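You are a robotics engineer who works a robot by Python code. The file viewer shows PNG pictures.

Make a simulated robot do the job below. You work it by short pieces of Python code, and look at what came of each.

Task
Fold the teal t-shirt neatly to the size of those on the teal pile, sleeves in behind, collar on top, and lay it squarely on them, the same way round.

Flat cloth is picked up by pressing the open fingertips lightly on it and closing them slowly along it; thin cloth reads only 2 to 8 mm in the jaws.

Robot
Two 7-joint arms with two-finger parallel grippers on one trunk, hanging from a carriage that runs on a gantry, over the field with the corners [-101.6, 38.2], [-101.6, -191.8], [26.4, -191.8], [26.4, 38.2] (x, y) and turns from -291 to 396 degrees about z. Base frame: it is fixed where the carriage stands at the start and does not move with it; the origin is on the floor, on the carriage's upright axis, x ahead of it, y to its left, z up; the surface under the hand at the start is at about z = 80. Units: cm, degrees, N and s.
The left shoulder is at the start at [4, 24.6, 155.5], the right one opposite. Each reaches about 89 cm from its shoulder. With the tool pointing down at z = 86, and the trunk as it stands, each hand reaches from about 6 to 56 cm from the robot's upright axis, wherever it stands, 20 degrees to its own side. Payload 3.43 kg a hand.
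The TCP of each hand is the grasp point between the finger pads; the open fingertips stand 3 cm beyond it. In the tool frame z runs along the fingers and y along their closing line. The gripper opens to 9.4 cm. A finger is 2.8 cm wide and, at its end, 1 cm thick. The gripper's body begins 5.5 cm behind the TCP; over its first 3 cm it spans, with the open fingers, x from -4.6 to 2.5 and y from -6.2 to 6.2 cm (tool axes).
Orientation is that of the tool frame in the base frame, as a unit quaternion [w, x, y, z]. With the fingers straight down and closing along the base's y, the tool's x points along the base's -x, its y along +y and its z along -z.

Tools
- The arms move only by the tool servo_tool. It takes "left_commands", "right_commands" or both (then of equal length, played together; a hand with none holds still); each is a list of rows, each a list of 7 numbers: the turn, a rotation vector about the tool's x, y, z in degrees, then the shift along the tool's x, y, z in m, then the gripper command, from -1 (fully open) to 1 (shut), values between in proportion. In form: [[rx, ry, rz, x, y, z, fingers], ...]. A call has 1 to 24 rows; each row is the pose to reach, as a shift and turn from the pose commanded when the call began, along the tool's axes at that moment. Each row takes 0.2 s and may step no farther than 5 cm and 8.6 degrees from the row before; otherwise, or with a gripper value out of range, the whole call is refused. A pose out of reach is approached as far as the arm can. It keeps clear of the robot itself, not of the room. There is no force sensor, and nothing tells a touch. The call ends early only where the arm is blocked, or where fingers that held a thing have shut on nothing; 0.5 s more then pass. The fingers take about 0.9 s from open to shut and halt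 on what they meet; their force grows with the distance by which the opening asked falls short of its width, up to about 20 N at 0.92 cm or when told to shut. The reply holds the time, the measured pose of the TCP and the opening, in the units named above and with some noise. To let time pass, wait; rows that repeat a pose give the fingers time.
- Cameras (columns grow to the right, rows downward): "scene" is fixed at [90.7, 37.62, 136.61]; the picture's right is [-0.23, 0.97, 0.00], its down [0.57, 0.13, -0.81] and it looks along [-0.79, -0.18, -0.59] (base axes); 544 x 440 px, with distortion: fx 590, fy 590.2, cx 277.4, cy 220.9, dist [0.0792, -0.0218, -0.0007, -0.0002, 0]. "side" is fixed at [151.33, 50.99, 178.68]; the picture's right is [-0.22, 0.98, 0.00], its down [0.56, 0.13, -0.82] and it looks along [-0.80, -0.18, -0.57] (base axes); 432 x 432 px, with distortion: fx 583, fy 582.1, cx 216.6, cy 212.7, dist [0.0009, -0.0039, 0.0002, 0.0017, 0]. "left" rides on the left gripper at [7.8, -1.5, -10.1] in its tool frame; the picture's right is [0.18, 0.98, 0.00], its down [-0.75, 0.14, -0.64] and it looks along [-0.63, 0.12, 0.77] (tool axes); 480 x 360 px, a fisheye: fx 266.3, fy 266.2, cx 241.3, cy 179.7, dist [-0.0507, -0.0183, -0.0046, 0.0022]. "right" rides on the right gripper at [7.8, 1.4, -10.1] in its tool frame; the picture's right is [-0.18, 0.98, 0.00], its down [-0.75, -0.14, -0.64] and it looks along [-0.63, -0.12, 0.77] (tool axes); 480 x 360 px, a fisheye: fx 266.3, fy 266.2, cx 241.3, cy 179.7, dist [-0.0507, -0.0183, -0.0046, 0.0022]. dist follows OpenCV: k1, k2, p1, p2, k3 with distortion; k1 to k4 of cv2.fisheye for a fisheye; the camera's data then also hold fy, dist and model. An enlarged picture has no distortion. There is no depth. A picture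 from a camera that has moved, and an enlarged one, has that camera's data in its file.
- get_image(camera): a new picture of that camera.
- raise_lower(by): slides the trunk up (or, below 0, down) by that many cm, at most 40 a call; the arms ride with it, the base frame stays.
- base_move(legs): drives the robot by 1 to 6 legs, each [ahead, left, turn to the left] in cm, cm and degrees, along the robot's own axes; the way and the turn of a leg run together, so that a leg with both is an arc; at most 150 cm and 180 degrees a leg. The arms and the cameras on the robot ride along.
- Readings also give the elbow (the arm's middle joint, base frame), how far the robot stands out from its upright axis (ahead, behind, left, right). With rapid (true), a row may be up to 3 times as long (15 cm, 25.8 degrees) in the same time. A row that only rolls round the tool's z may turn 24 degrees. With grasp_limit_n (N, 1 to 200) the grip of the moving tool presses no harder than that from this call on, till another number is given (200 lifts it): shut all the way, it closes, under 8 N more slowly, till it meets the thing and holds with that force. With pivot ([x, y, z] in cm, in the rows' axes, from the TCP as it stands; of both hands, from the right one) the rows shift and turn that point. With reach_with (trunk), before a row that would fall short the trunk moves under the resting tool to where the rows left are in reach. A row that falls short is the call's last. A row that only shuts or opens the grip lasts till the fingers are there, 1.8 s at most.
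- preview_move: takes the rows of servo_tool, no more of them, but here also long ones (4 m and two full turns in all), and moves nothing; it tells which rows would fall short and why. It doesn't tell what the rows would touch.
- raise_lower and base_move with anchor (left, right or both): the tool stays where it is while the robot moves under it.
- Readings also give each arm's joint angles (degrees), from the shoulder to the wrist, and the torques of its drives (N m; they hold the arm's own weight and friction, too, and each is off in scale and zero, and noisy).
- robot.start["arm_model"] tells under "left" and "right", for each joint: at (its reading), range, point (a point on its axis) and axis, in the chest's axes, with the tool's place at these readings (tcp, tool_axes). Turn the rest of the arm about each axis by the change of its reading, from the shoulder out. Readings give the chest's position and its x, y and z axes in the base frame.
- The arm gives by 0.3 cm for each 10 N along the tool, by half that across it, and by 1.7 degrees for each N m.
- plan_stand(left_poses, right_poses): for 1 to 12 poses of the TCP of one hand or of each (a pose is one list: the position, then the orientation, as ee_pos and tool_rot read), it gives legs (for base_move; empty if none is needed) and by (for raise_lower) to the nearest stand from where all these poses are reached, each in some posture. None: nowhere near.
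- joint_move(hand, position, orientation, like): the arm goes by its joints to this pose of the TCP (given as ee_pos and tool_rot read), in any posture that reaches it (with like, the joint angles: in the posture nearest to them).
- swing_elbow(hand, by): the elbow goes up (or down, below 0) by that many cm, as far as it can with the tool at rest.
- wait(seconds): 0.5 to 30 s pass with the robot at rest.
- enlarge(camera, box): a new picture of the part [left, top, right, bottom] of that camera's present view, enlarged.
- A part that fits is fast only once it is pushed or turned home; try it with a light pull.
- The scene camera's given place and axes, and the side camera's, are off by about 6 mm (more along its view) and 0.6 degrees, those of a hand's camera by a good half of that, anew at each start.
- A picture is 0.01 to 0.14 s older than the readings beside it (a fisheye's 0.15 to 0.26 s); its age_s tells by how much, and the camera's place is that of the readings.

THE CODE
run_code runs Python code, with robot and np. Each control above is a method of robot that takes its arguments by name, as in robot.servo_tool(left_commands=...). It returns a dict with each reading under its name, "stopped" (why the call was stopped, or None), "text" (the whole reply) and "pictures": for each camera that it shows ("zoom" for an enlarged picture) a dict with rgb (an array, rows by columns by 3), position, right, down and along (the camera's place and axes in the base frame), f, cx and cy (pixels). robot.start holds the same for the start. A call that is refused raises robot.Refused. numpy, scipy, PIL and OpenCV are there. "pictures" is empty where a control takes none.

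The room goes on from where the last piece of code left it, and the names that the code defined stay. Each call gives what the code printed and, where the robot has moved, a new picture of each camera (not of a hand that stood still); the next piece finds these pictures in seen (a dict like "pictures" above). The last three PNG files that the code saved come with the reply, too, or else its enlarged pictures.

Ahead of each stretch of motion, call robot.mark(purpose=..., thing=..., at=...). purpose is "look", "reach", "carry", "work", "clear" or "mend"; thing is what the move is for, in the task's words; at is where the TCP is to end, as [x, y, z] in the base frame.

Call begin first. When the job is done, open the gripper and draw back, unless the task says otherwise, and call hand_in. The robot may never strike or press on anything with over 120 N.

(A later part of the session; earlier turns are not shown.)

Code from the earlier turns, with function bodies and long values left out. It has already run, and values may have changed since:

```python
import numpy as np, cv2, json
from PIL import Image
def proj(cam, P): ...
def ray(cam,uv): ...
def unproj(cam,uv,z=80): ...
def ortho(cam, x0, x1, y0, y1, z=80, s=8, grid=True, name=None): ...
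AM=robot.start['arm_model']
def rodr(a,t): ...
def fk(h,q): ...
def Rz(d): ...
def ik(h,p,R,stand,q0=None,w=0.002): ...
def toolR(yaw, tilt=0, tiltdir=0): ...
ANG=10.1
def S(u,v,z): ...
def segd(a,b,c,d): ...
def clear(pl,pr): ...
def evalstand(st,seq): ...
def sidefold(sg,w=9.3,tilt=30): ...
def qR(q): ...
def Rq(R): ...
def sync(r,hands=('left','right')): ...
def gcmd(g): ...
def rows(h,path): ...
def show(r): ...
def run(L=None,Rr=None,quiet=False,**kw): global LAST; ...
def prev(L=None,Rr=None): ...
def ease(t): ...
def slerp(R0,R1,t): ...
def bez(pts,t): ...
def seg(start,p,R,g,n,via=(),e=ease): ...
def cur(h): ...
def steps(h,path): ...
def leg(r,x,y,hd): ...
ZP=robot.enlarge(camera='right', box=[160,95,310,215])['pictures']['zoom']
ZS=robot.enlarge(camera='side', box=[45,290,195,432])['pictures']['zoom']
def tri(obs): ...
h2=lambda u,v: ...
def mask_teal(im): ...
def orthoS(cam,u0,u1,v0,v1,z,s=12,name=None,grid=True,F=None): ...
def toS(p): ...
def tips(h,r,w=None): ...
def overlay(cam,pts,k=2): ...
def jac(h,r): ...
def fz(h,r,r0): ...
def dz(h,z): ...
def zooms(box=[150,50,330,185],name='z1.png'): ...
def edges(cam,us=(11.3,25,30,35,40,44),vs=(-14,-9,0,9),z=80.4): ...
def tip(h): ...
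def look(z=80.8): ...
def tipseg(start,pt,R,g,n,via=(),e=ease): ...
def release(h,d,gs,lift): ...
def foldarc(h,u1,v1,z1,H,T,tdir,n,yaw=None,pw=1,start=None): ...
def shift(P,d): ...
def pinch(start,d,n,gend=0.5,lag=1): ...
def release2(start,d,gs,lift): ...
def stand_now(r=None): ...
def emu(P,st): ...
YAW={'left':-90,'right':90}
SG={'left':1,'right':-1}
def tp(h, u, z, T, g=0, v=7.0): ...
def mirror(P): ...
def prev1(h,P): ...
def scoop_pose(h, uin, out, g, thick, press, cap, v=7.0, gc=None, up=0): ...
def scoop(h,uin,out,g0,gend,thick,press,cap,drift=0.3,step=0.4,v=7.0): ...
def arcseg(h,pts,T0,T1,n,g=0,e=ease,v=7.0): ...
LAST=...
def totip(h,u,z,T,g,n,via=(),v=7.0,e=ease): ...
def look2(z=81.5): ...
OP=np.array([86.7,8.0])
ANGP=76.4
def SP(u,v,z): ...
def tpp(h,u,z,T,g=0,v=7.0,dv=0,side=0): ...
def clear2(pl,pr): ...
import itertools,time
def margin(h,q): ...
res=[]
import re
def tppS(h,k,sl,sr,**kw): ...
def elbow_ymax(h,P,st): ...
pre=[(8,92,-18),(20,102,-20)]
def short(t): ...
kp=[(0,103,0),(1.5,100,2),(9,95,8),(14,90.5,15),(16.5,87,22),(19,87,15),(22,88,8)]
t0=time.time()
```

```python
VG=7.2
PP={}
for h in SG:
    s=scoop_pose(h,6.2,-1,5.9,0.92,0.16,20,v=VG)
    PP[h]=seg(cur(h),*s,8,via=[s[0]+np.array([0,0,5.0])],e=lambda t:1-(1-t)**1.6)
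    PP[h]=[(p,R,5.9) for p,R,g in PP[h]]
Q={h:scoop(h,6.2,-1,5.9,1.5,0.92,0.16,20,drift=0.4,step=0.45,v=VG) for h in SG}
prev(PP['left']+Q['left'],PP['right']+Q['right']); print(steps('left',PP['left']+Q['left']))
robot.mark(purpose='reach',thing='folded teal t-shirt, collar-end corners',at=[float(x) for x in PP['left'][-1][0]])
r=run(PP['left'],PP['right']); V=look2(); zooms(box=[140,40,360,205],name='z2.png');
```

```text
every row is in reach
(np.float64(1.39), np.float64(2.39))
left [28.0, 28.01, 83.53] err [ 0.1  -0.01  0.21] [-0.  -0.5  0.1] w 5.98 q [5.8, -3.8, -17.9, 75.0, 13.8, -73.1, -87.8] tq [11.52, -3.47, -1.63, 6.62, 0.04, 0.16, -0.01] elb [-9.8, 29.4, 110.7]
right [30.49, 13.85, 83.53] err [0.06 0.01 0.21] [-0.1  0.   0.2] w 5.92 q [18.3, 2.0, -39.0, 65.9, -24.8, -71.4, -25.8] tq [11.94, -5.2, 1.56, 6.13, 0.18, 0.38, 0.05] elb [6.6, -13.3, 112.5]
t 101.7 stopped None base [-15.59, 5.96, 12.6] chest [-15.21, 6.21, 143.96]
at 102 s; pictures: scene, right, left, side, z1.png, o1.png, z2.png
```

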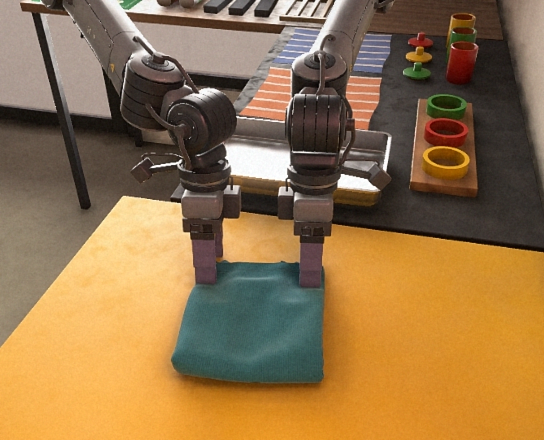

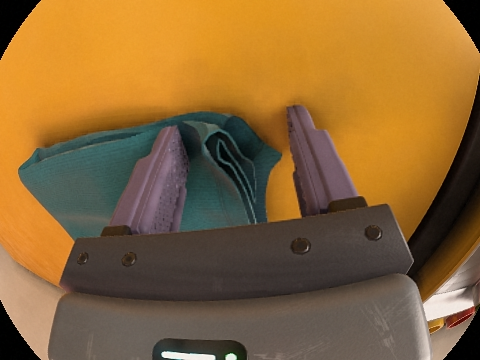

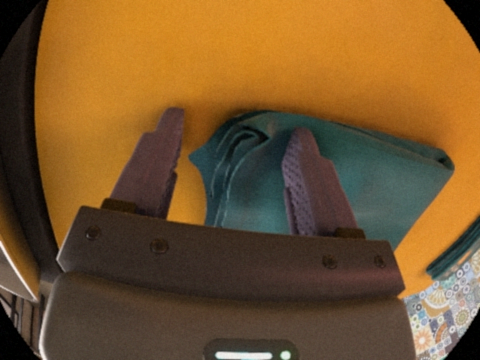

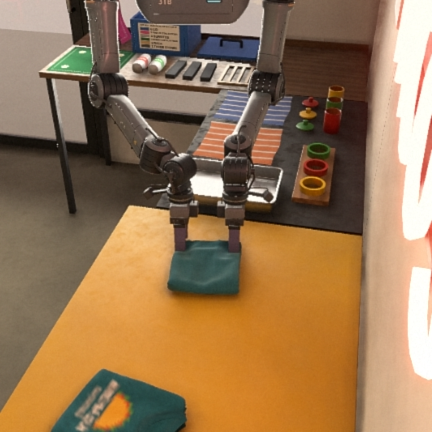

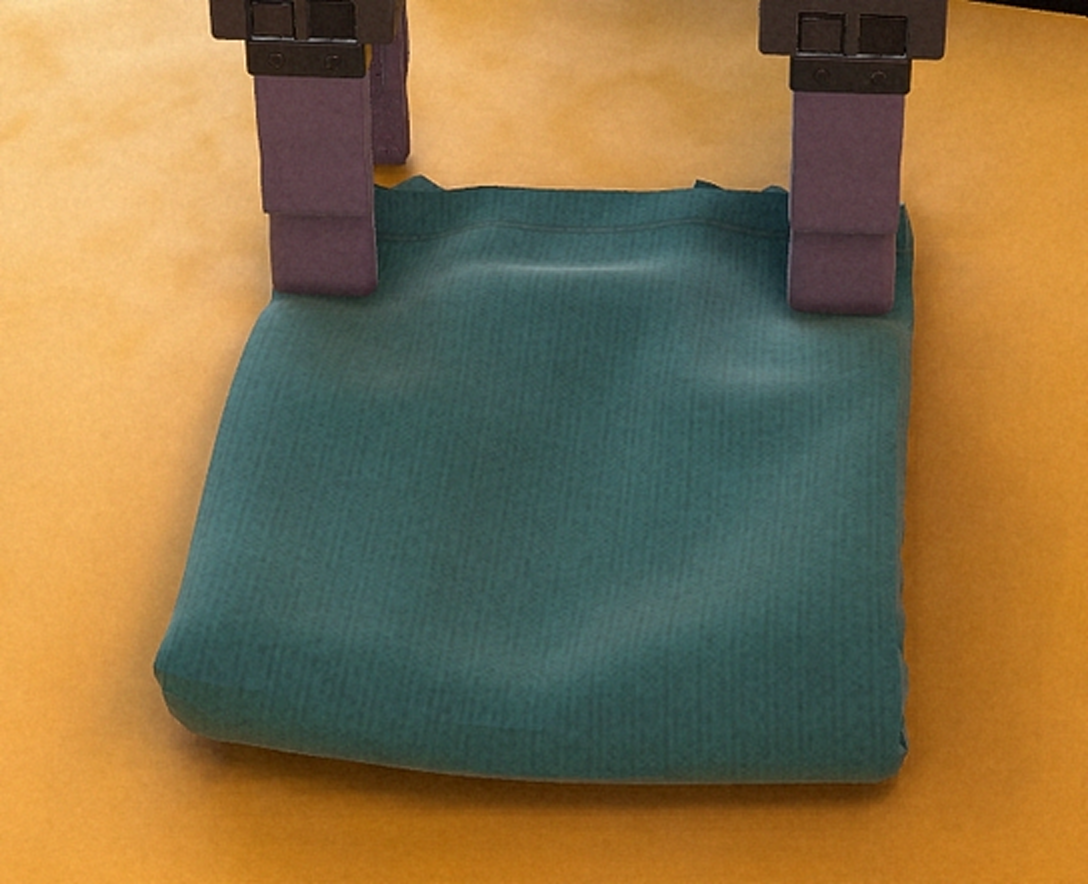

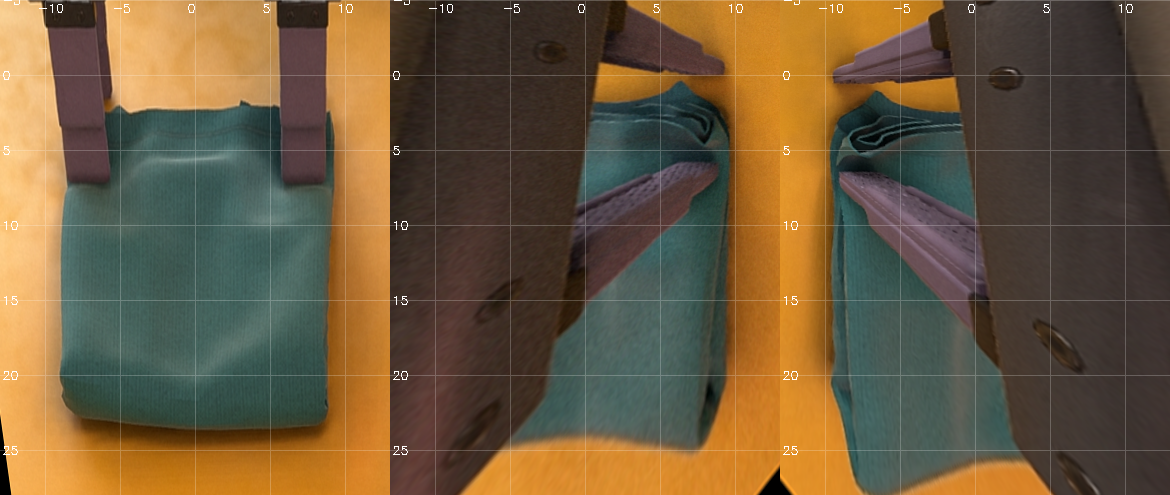

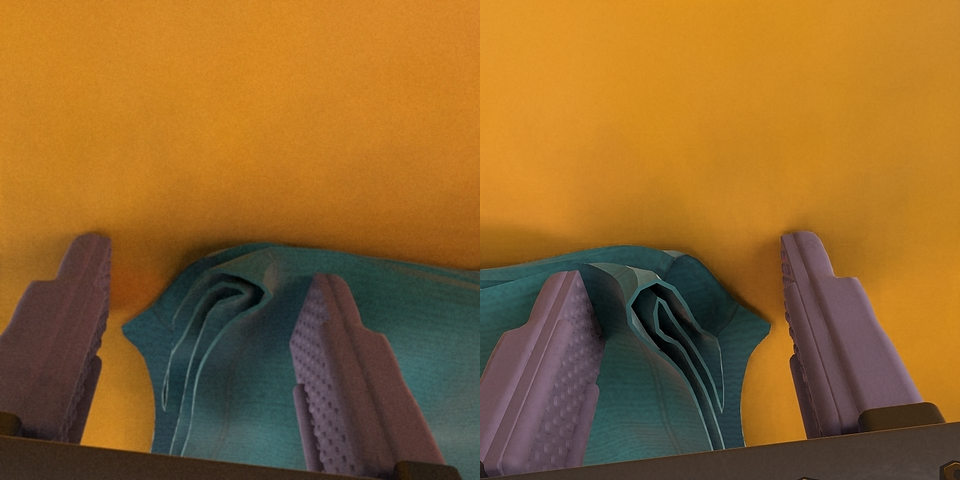

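```python
robot.mark(purpose='work',thing='folded teal t-shirt, pinch all layers at the collar end',at=[float(x) for x in Q['left'][-1][0]])
r=run(Q['left'],Q['right'],grasp_limit_n=14); V=look2(); zooms(box=[160,60,330,188],name='z2.png');
```

```text
left [30.07, 28.38, 83.61] err [0.19 0.01 0.29] [-0.  -0.4  0. ] w 0.83 q [3.1, -3.4, -18.6, 76.6, 15.4, -60.0, -88.9] tq [8.8, -3.02, -1.42, 5.59, 0.04, -0.25, -0.08] elb [-11.4, 29.2, 110.4]
right [32.5, 14.29, 83.57] err [0.09 0.09 0.25] [ 0.1 -0.1 -0.2] w 0.86 q [21.2, 8.1, -53.7, 69.1, -11.7, -63.5, -23.1] tq [11.44, -3.19, 2.42, 5.58, 0.38, 0.08, 0.07] elb [8.2, -16.1, 113.0]
t 106.3 stopped None base [-15.58, 5.97, 12.6] chest [-15.19, 6.23, 143.92]
at 106 s; pictures: scene, right, left, side, z1.png, o1.png, z2.png
```

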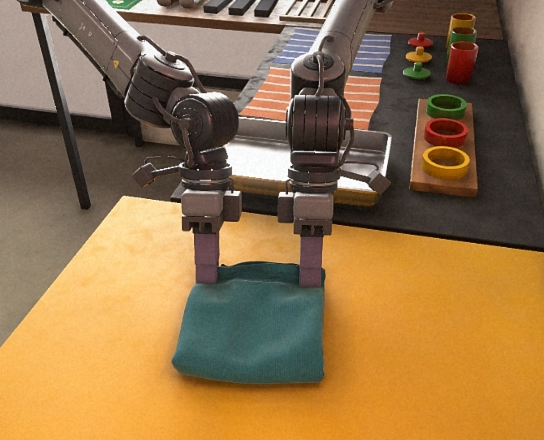

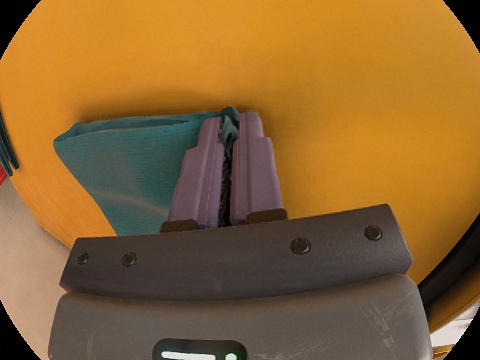

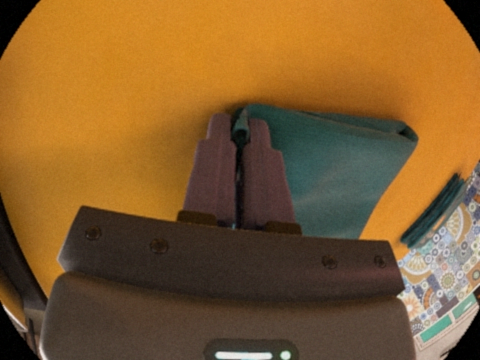

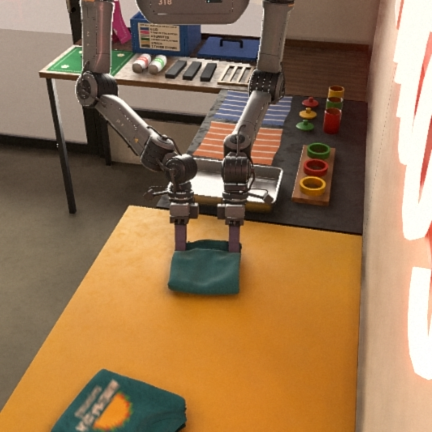

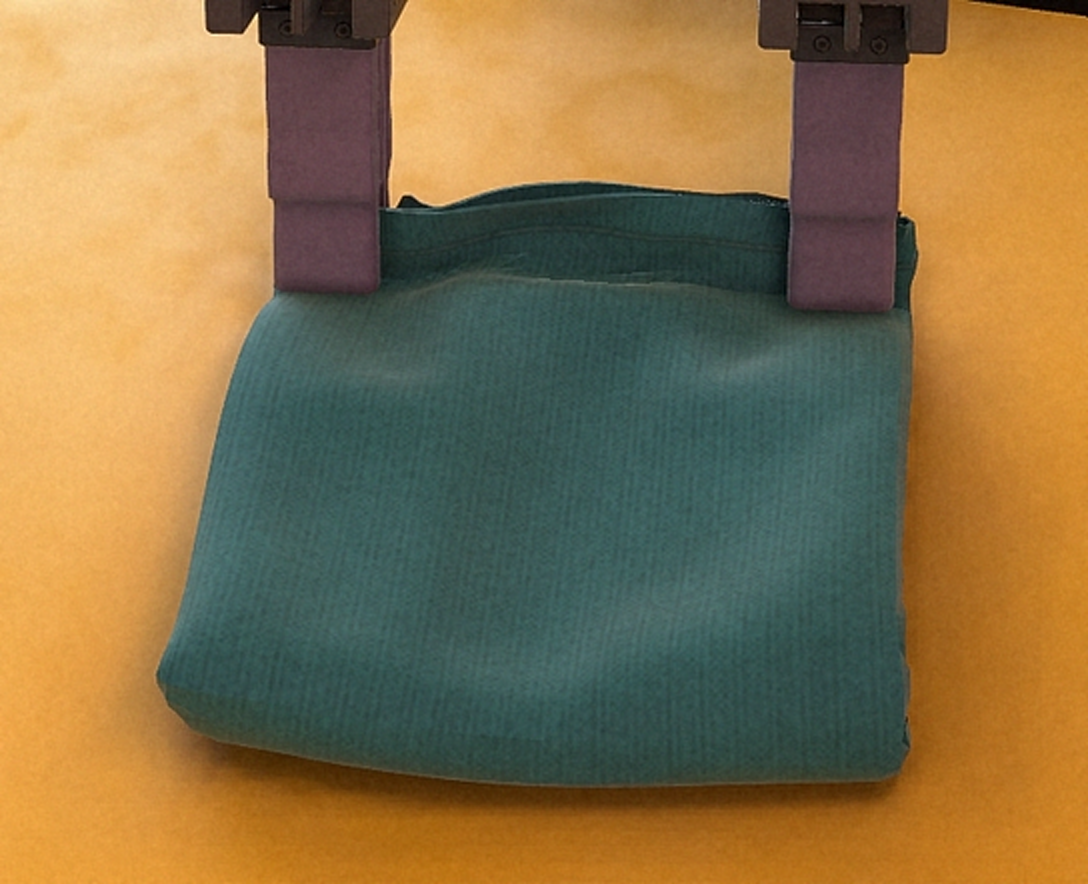

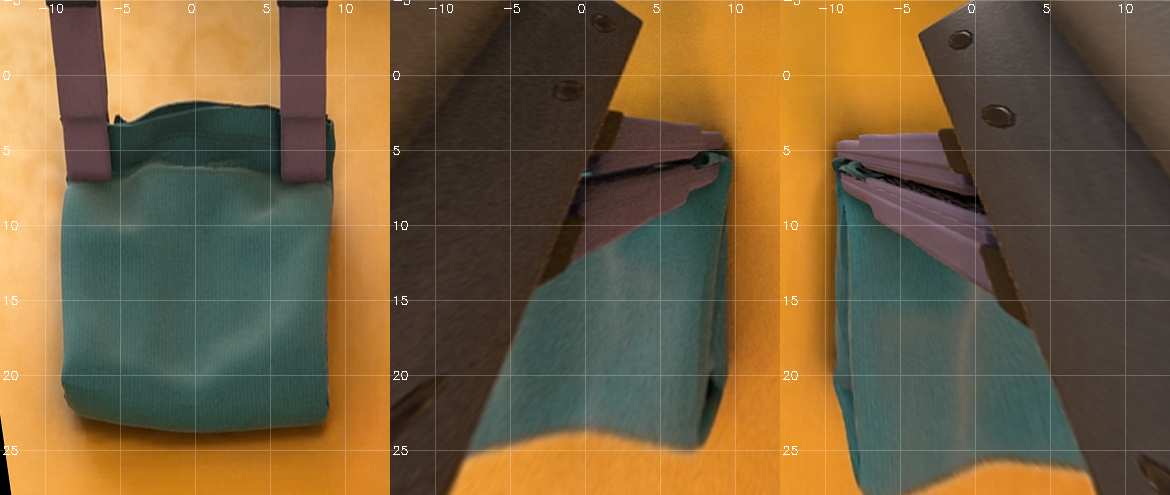

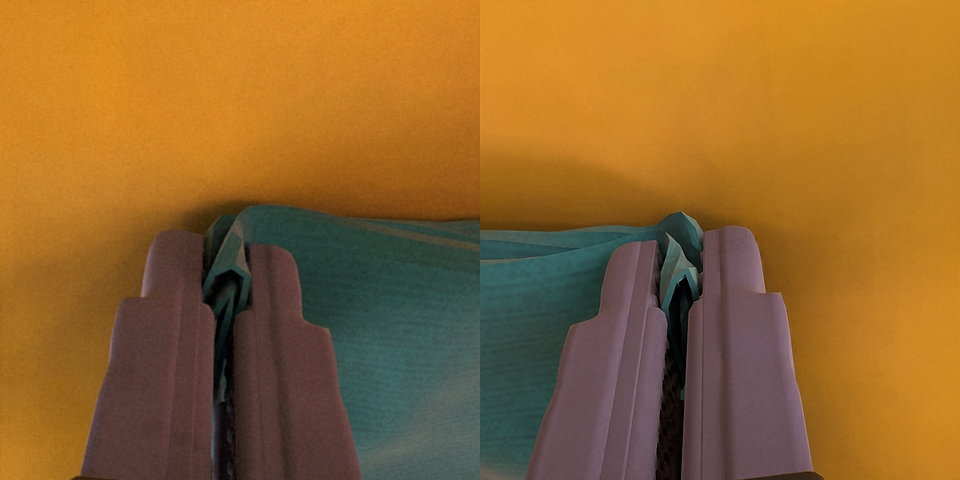

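```python
A={h:totip(h,8.2,88.0,-18,0,7,via=[(5.7,84)],v=VG) for h in SG}
robot.mark(purpose='carry',thing='folded teal t-shirt, to the teal pile',at=[float(x) for x in tpp('left',16.5,87,22,side=30)[0]])
r=run(A['left'],A['right']); V=look2(); zooms(box=[120,30,380,225],name='z2.png');
```

```text
left [32.23, 28.81, 90.88] err [-0.02  0.01  0.03] [-0.2 -0.1 -0.1] w 0.74 q [6.9, -1.8, -20.6, 85.1, 17.0, -74.2, -89.0] tq [13.47, -3.35, -1.01, 8.64, 0.05, 0.09, -0.05] elb [-9.4, 30.5, 110.7]
right [34.73, 14.56, 90.82] err [-0.04 -0.06 -0.03] [ 0.2  0.2 -0. ] w 0.64 q [20.3, 5.7, -41.1, 77.7, -21.9, -75.2, -25.2] tq [14.62, -4.21, 2.73, 8.45, 0.55, 0.24, 0.1] elb [8.0, -15.2, 112.9]
t 108.3 stopped None base [-15.58, 5.97, 12.6] chest [-15.23, 6.21, 143.91]
at 108 s; pictures: scene, right, left, side, z1.png, o1.png, z2.png
```

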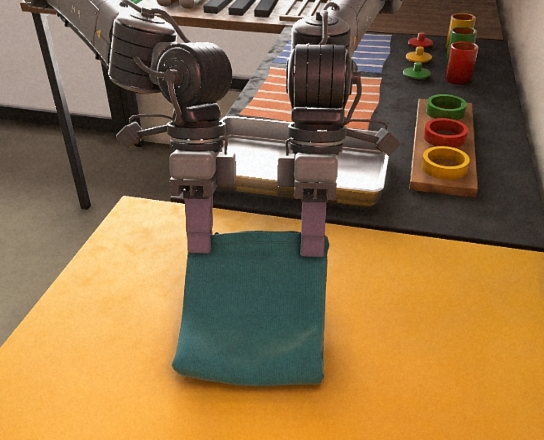

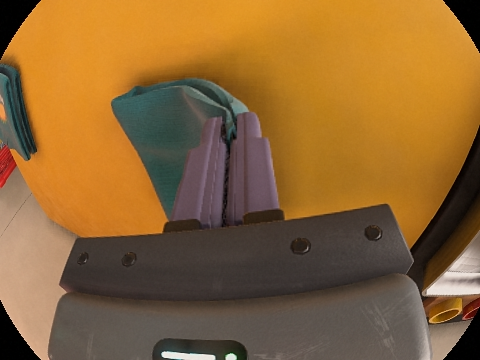

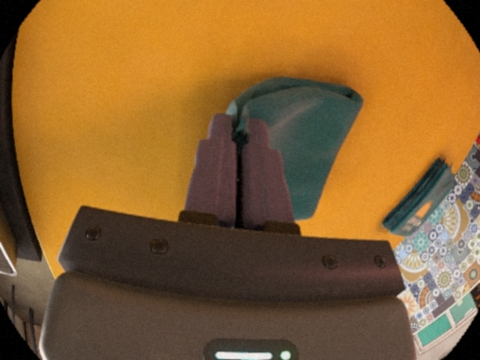

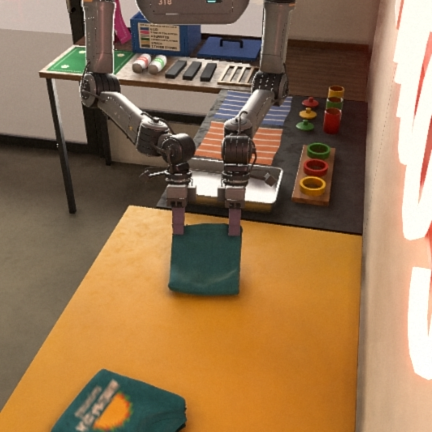

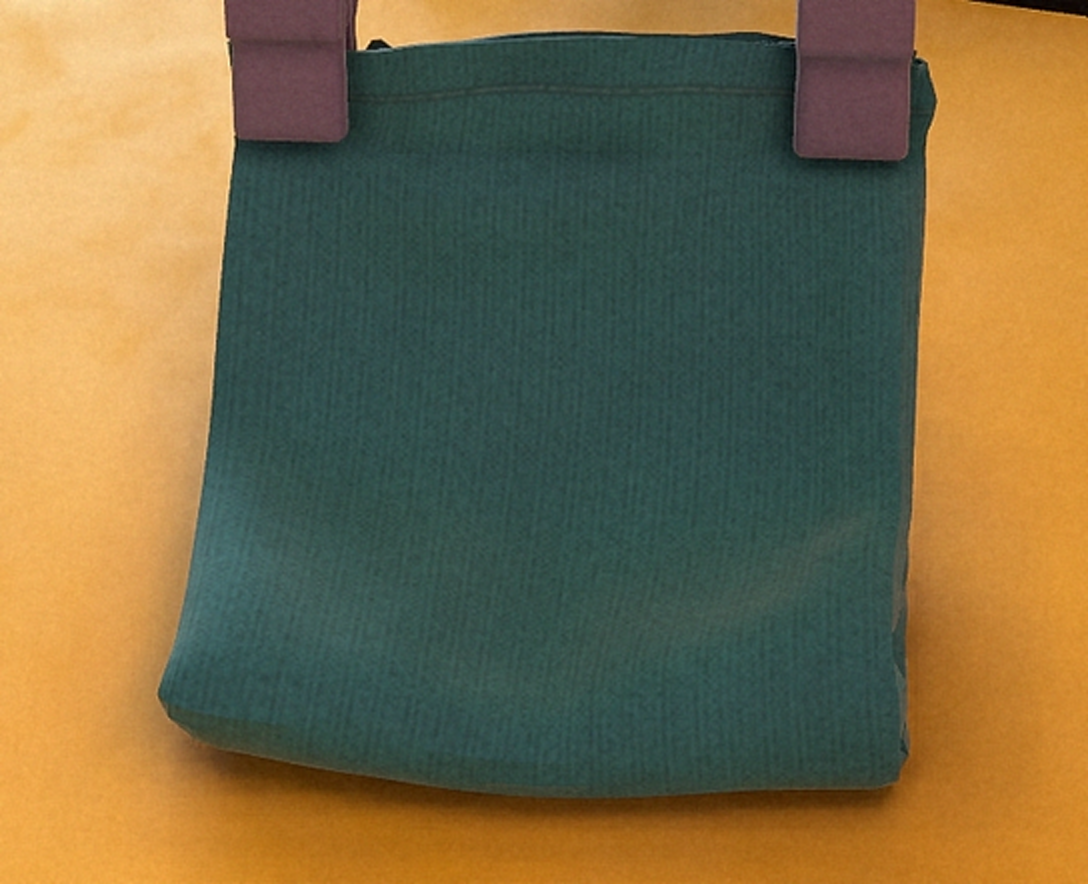

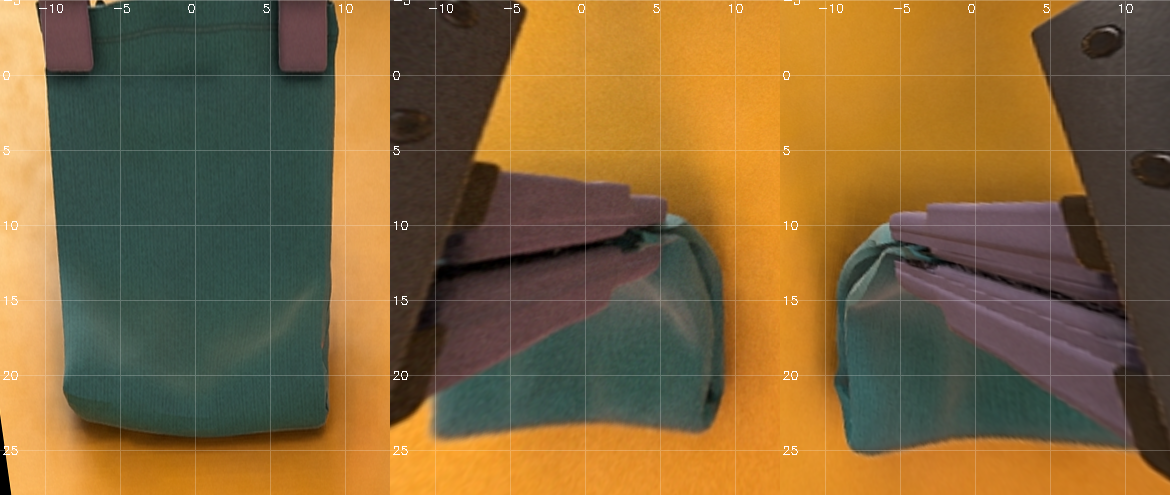

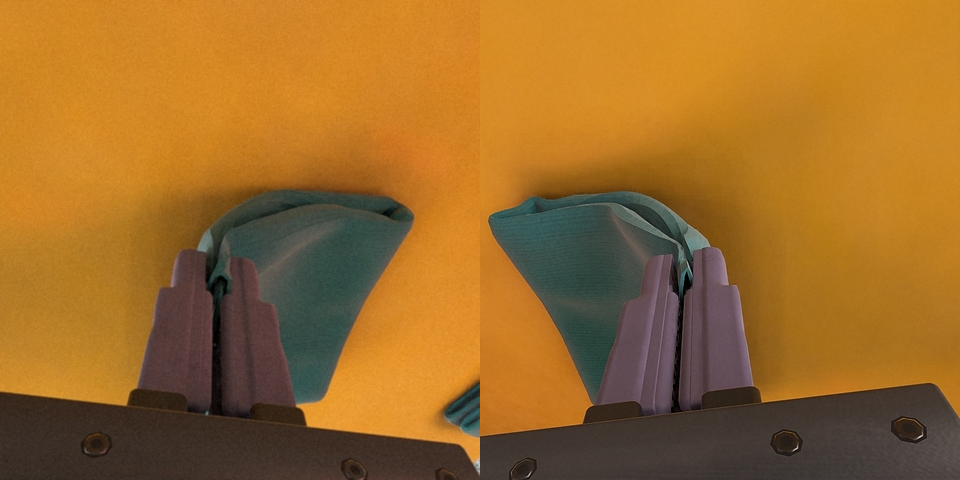

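```python
za,zb=zooms(box=[195,80,285,160],name='z2.png')
Image.fromarray(cv2.resize(np.hstack([za['rgb'],zb['rgb']]),None,fx=1.5,fy=1.5,interpolation=cv2.INTER_CUBIC)).save('z2.png')
a=robot.enlarge(camera='scene',box=[175,205,265,278])['pictures']['zoom']; b=robot.enlarge(camera='scene',box=[255,205,345,278])['pictures']['zoom']
Image.fromarray(np.hstack([a['rgb'],b['rgb']])).save('z1.png')
```

```text
at 108 s; pictures: z2.png, z1.png
```

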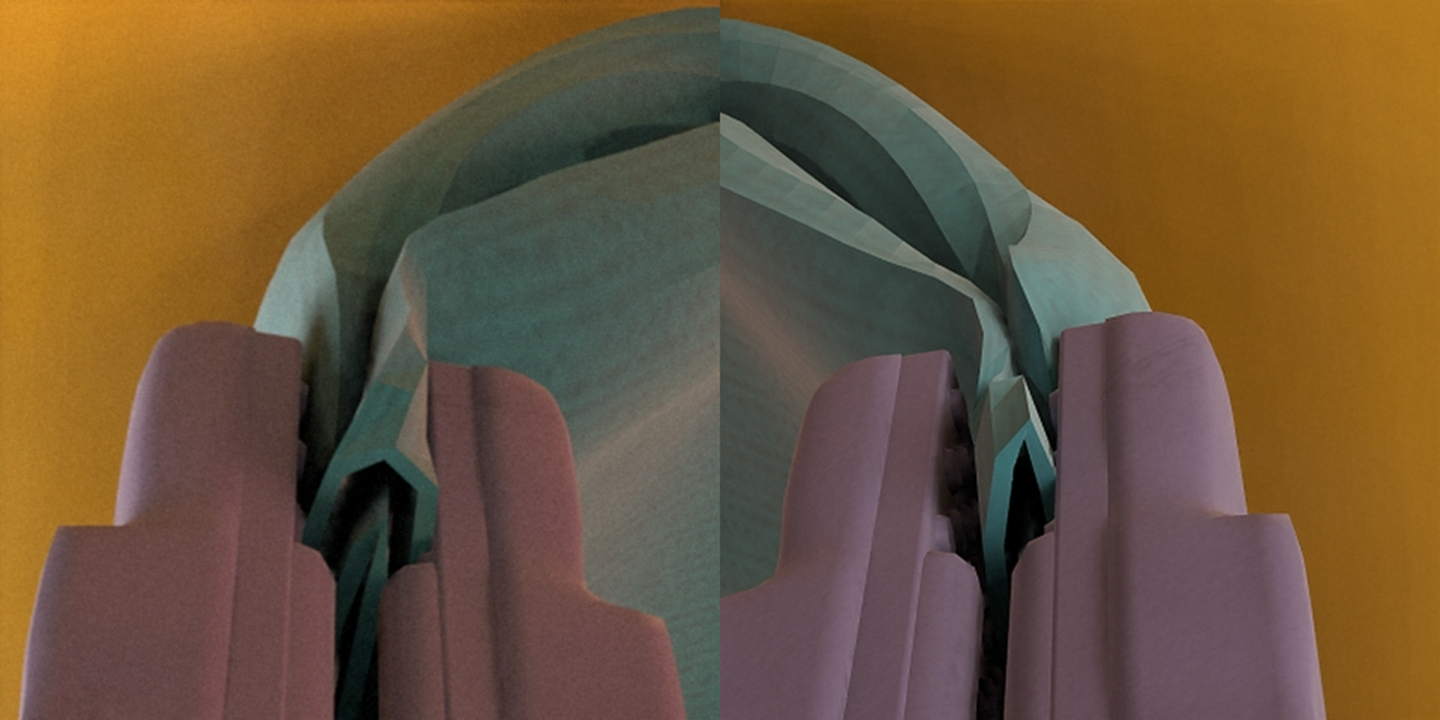

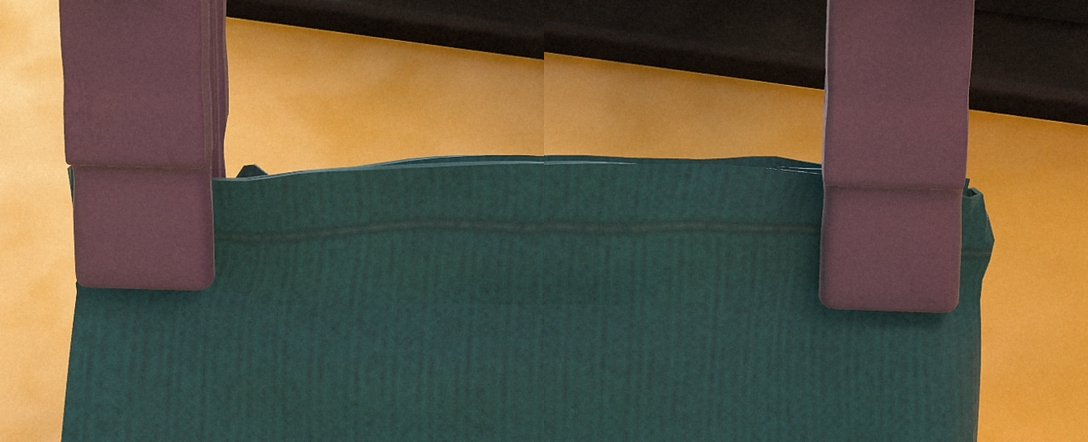

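```python
def pairpose(h,x,y,z,ang,T,sl,sr,g=0,v=None):
    v=VG if v is None else v
    eu=np.array([np.cos(np.radians(ang)),np.sin(np.radians(ang)),0]); ev=np.array([-eu[1],eu[0],0])
    R=rodr(eu,np.radians(-(sl if h=='left' else sr)))@toolR(ang+YAW[h],T,ang)
    return (np.array([x,y,z])+SG[h]*v*ev-3*R[:,2],R,g)
def pairpath(ctrl,n,e=ease,g=0):
    P=[bez(ctrl,e(i/n)) for i in range(1,n+1)]
    return {h:[pairpose(h,*p,g=g) for p in P] for h in SG}
c0=[*S(8.2,0,88.0),ANG,-18,0,0]
c1=[*S(19.5,0,99.5),ANG,-15,0,0]
A1=pairpath([c0,[*S(11,0,95.5),ANG,-17,0,0],c1],8,e=lambda t:0.6*t+0.4*t*t)
c2=[41,5,113,ANG+43,0,29,29]
A2=pairpath([c1,[*S(24,0,104),ANG,-14,0,0],[46,18,112,ANG+20,-8,20,20],c2],16,e=lambda t:1-(0.5*(1-t)+0.5*(1-t)**2))
A={h:A1[h]+A2[h] for h in SG}
print(steps('left',A['left']),steps('right',A['right'])); prev(A['left'],A['right'])
kp=[(0,103.5,0),(1.5,100,2),(9,95,8),(14,90.5,15),(16.5,87,22),(17.5,86.5,30),(20,87,22),(22,88,12)]
for st in [(26.2,10,33,135),(26.2,10,34,134),(26.2,11,33,134),(26.2,9,35,134)]:
    Ls=A['left'][2::3]+emu([tppS('left',k,29,29,v=VG) for k in kp],st); Rs_=A['right'][2::3]+emu([tppS('right',k,29,29,v=VG) for k in kp],st)
    print(st,short(robot.preview_move(left_commands=rows('left',Ls),right_commands=rows('right',Rs_))['text']))
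print([round(elbow_ymax('left',P,stand_now())) for P in A['left'][::3]])
```

```text
(np.float64(3.1), np.float64(4.17)) (np.float64(3.1), np.float64(4.17))
every row is in reach
(26.2, 10, 33, 135) right: row 14, 15, 16 (row 14: the arm is stretched; short by 1.2 cm and 6.0 degrees
(26.2, 10, 34, 134) right: row 14, 15 (row 14: the arm is stretched; short by 0.9 cm and 4.0 degrees
(26.2, 11, 33, 134) right: row 14, 15 (row 14: the arm is stretched; short by 0.8 cm and 4.0 degrees
(26.2, 9, 35, 134) right: row 14, 15 (row 14: the arm is stretched; short by 1.1 cm and 5.0 degrees
[51, 51, 50, 48, 49, 51, 51, 50]
at 108 s; pictures: scene, side
```

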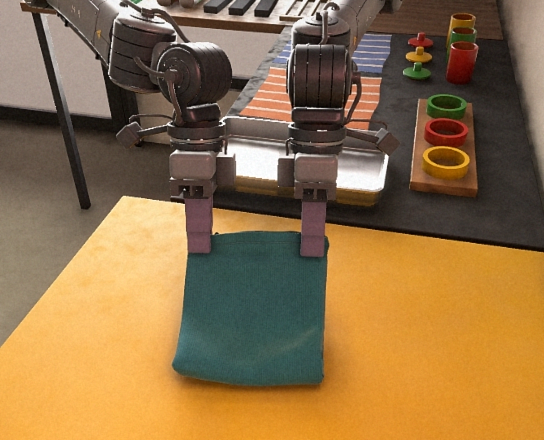

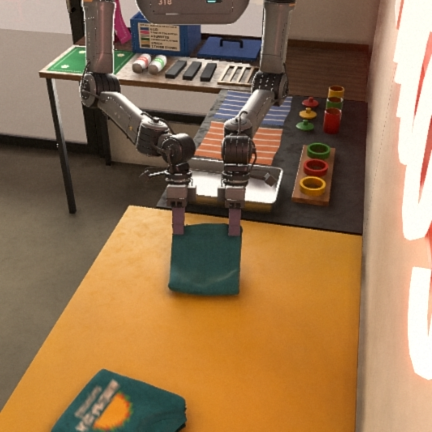

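```python
r=run(A['left'],A['right'],grasp_limit_n=200)
zooms(box=[120,30,380,225],name='z2.png')
b=robot.enlarge(camera='side',box=[90,120,250,280])['pictures']['zoom']
Image.fromarray(cv2.resize(b['rgb'],None,fx=2,fy=2,interpolation=cv2.INTER_CUBIC)).save('z1.png')
```

```text
left [34.09, 10.19, 115.57] err [ 0.01 -0.01 -0.05] [ 0.2 -0.2  0.1] w 0.67 q [23.3, -11.3, -41.6, 101.3, 55.8, -101.8, -58.0] tq [14.36, -9.24, 0.32, 7.63, -0.39, -0.12, -0.08] elb [-0.0, 26.0, 114.7]
right [45.49, 1.67, 115.67] err [-0.1   0.12  0.05] [-0.   0.3  0.1] w 0.58 q [31.9, 2.4, -16.6, 93.6, -37.1, -115.4, -83.8] tq [18.21, -0.61, 1.89, 7.07, 0.22, -0.05, 0.07] elb [14.1, -13.0, 116.8]
t 113.5 stopped None base [-15.58, 5.97, 12.6] chest [-15.22, 6.23, 143.96]
at 114 s; pictures: scene, right, left, side, z2.png, z1.png
```

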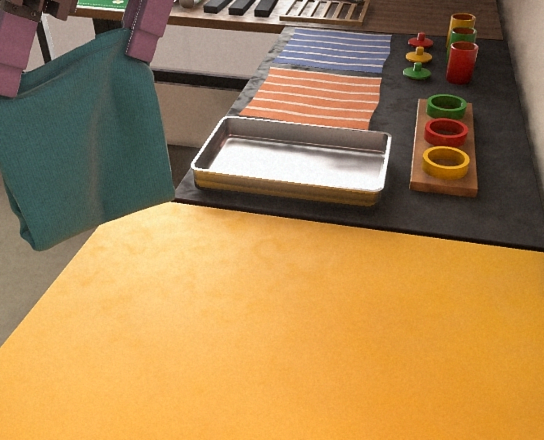

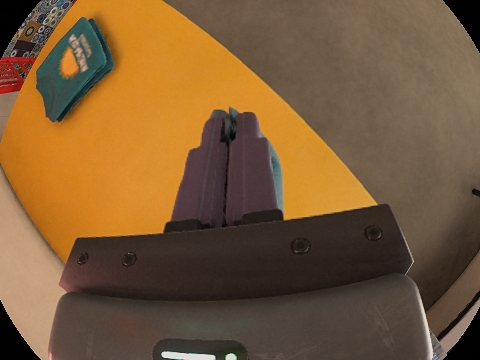

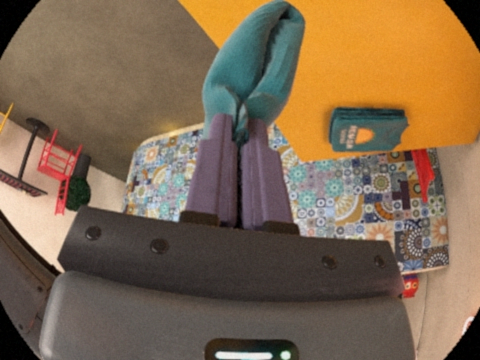

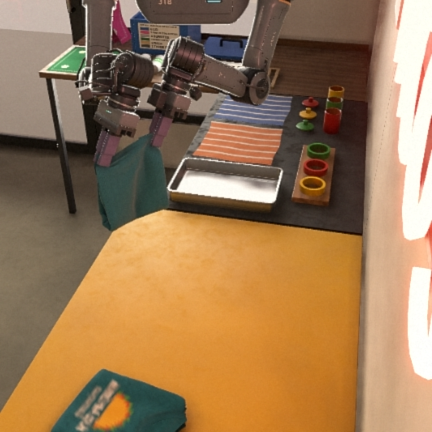

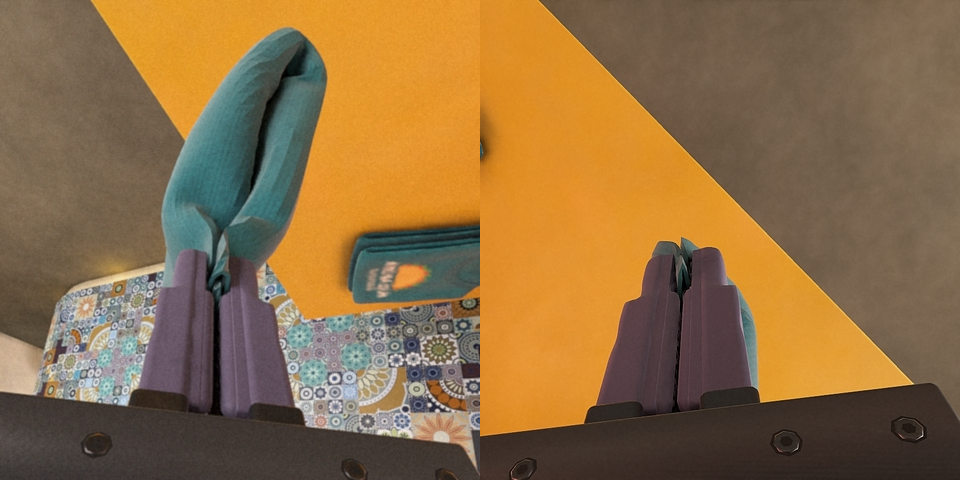

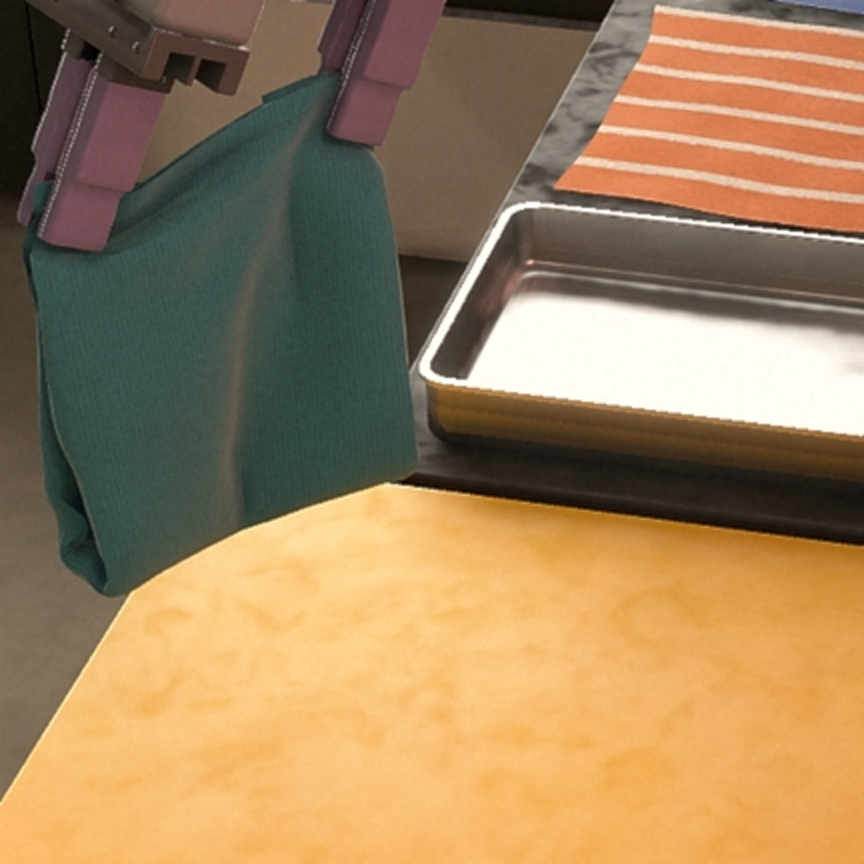

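```python
r=robot.base_move(legs=[leg(LAST,26.0,9.5,34)]); LAST=r; show(r)
assert not r['stopped']
r=robot.raise_lower(by=-8.5); LAST=r; sync(r); show(r)
print(tip('left'),tip('right'))
zooms(box=[100,0,400,225],name='z2.png')
b=robot.enlarge(camera='side',box=[60,200,292,432])['pictures']['zoom']
Image.fromarray(cv2.resize(b['rgb'],None,fx=2,fy=2,interpolation=cv2.INTER_CUBIC)).save('z1.png')
```

```text
left [70.44, 31.61, 115.59] err [36.36 21.41 -0.03] [ 0.1 -0.3 21.5] w 0.67 q [27.3, -9.6, -45.7, 99.2, 69.2, -104.4, -66.2] tq [15.75, -8.73, 1.01, 7.03, -0.34, -0.05, -0.01] elb [34.1, 35.5, 115.6]
right [84.27, 27.86, 115.7] err [38.68 26.31  0.08] [-0.1  0.3 21.5] w 0.58 q [32.0, 2.4, -16.6, 93.5, -37.1, -115.4, -83.7] tq [18.1, -1.98, 2.23, 7.2, 0.35, 0.02, -0.05] elb [60.4, 2.8, 116.8]
t 118.8 stopped None base [25.83, 9.74, 34.4] chest [26.04, 9.8, 143.92]
left [70.52, 31.61, 107.13] err [0. 0. 0.] [0. 0. 0.] w 0.67 q [27.4, -9.6, -45.7, 99.2, 68.9, -104.4, -65.9] tq [14.95, -8.66, 0.97, 7.03, -0.24, 0.03, -0.08] elb [34.2, 35.6, 107.1]
right [84.31, 27.9, 107.28] err [0. 0. 0.] [0. 0. 0.] w 0.58 q [32.1, 2.2, -16.3, 93.5, -37.0, -115.6, -84.0] tq [17.42, -0.8, 1.69, 7.03, 0.23, 0.12, 0.07] elb [60.5, 2.9, 108.3]
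t 120.5 stopped None base [25.87, 9.75, 34.4] chest [26.07, 9.82, 135.37]
[ 71.92778123  31.23010747 104.5082003 ] [ 85.700765    27.51372239 104.6500642 ]
at 121 s; pictures: scene, right, left, side, z2.png, z1.png
```

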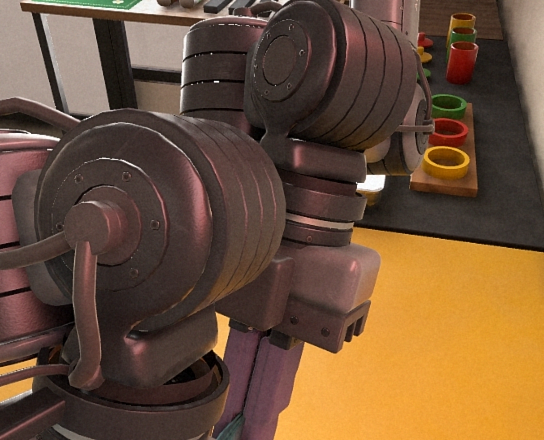

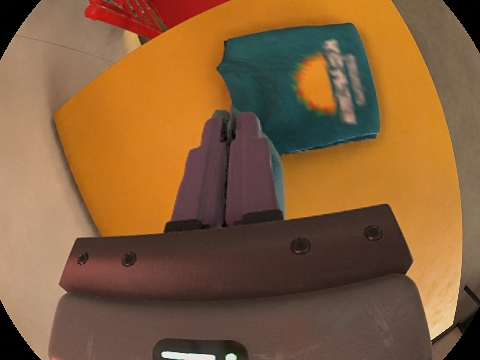

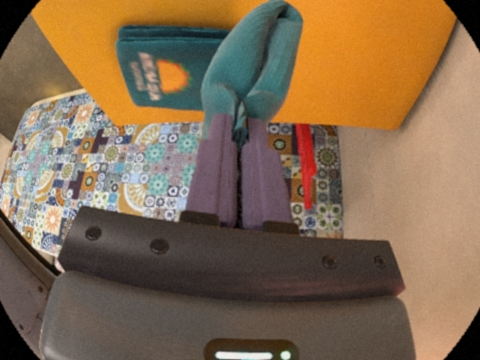

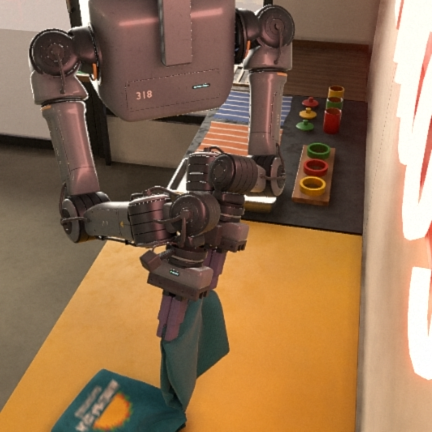

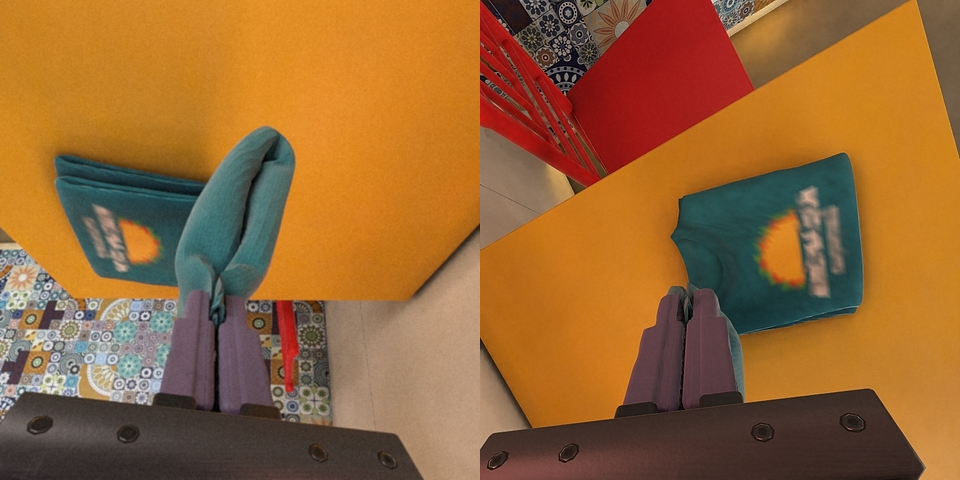

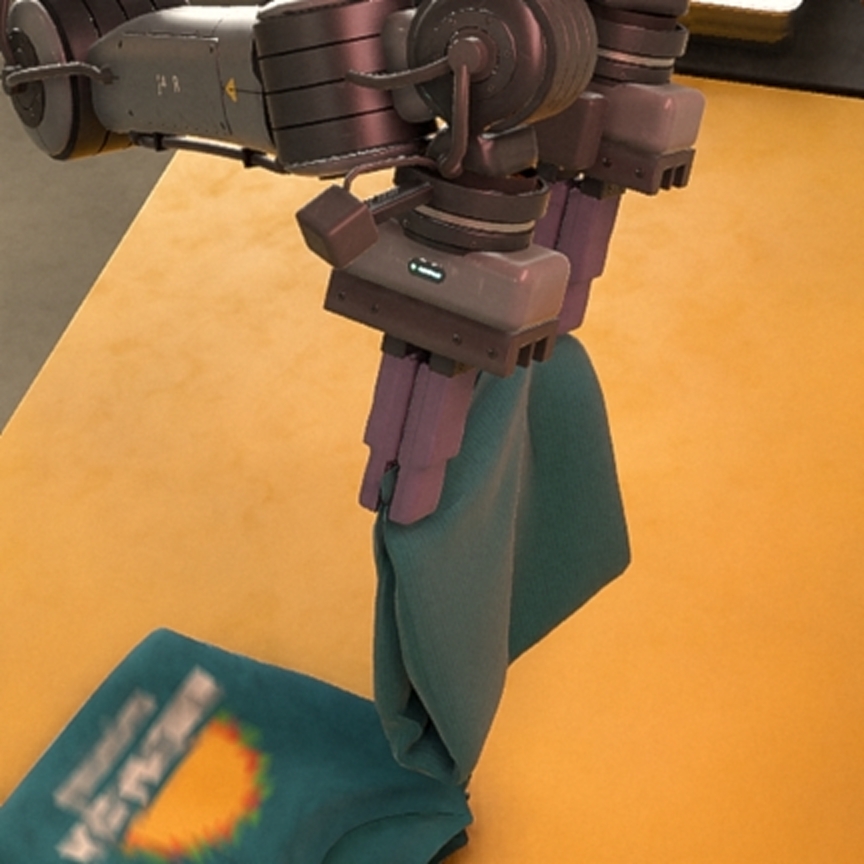

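```python
ZR=robot.enlarge(camera='right',box=[200,10,400,170])['pictures']['zoom']
ZL=robot.enlarge(camera='left',box=[100,0,320,165])['pictures']['zoom']
ZS2=b
FP=(OP,ANGP)
ims=[orthoS(c,-4,26,-13,13,83.5,s=15,F=FP) for c in (ZR,ZP,ZL,ZS)]
Image.fromarray(np.hstack(ims)).save('o1.png')
Image.fromarray(cv2.resize(ZL['rgb'],None,fx=2,fy=2,interpolation=cv2.INTER_CUBIC)).save('z2.png')
def toP(p):
    c,s=np.cos(np.radians(ANGP)),np.sin(np.radians(ANGP)); d=np.asarray(p)[...,:2]-OP
    return np.stack([c*d[...,0]+s*d[...,1],-s*d[...,0]+c*d[...,1]],-1)
print(tri([(seen['left'],(296,8)),(ZS2,h2(629,562))]))
print(toP(tip('left')),toP(tip('right')))
```

```text
(array([72.32, 35.39, 88.73]), [0.31, 0.31])
[19.10518777 19.82039709] [18.73161491  5.55971537]
at 121 s; pictures: o1.png, z2.png
```

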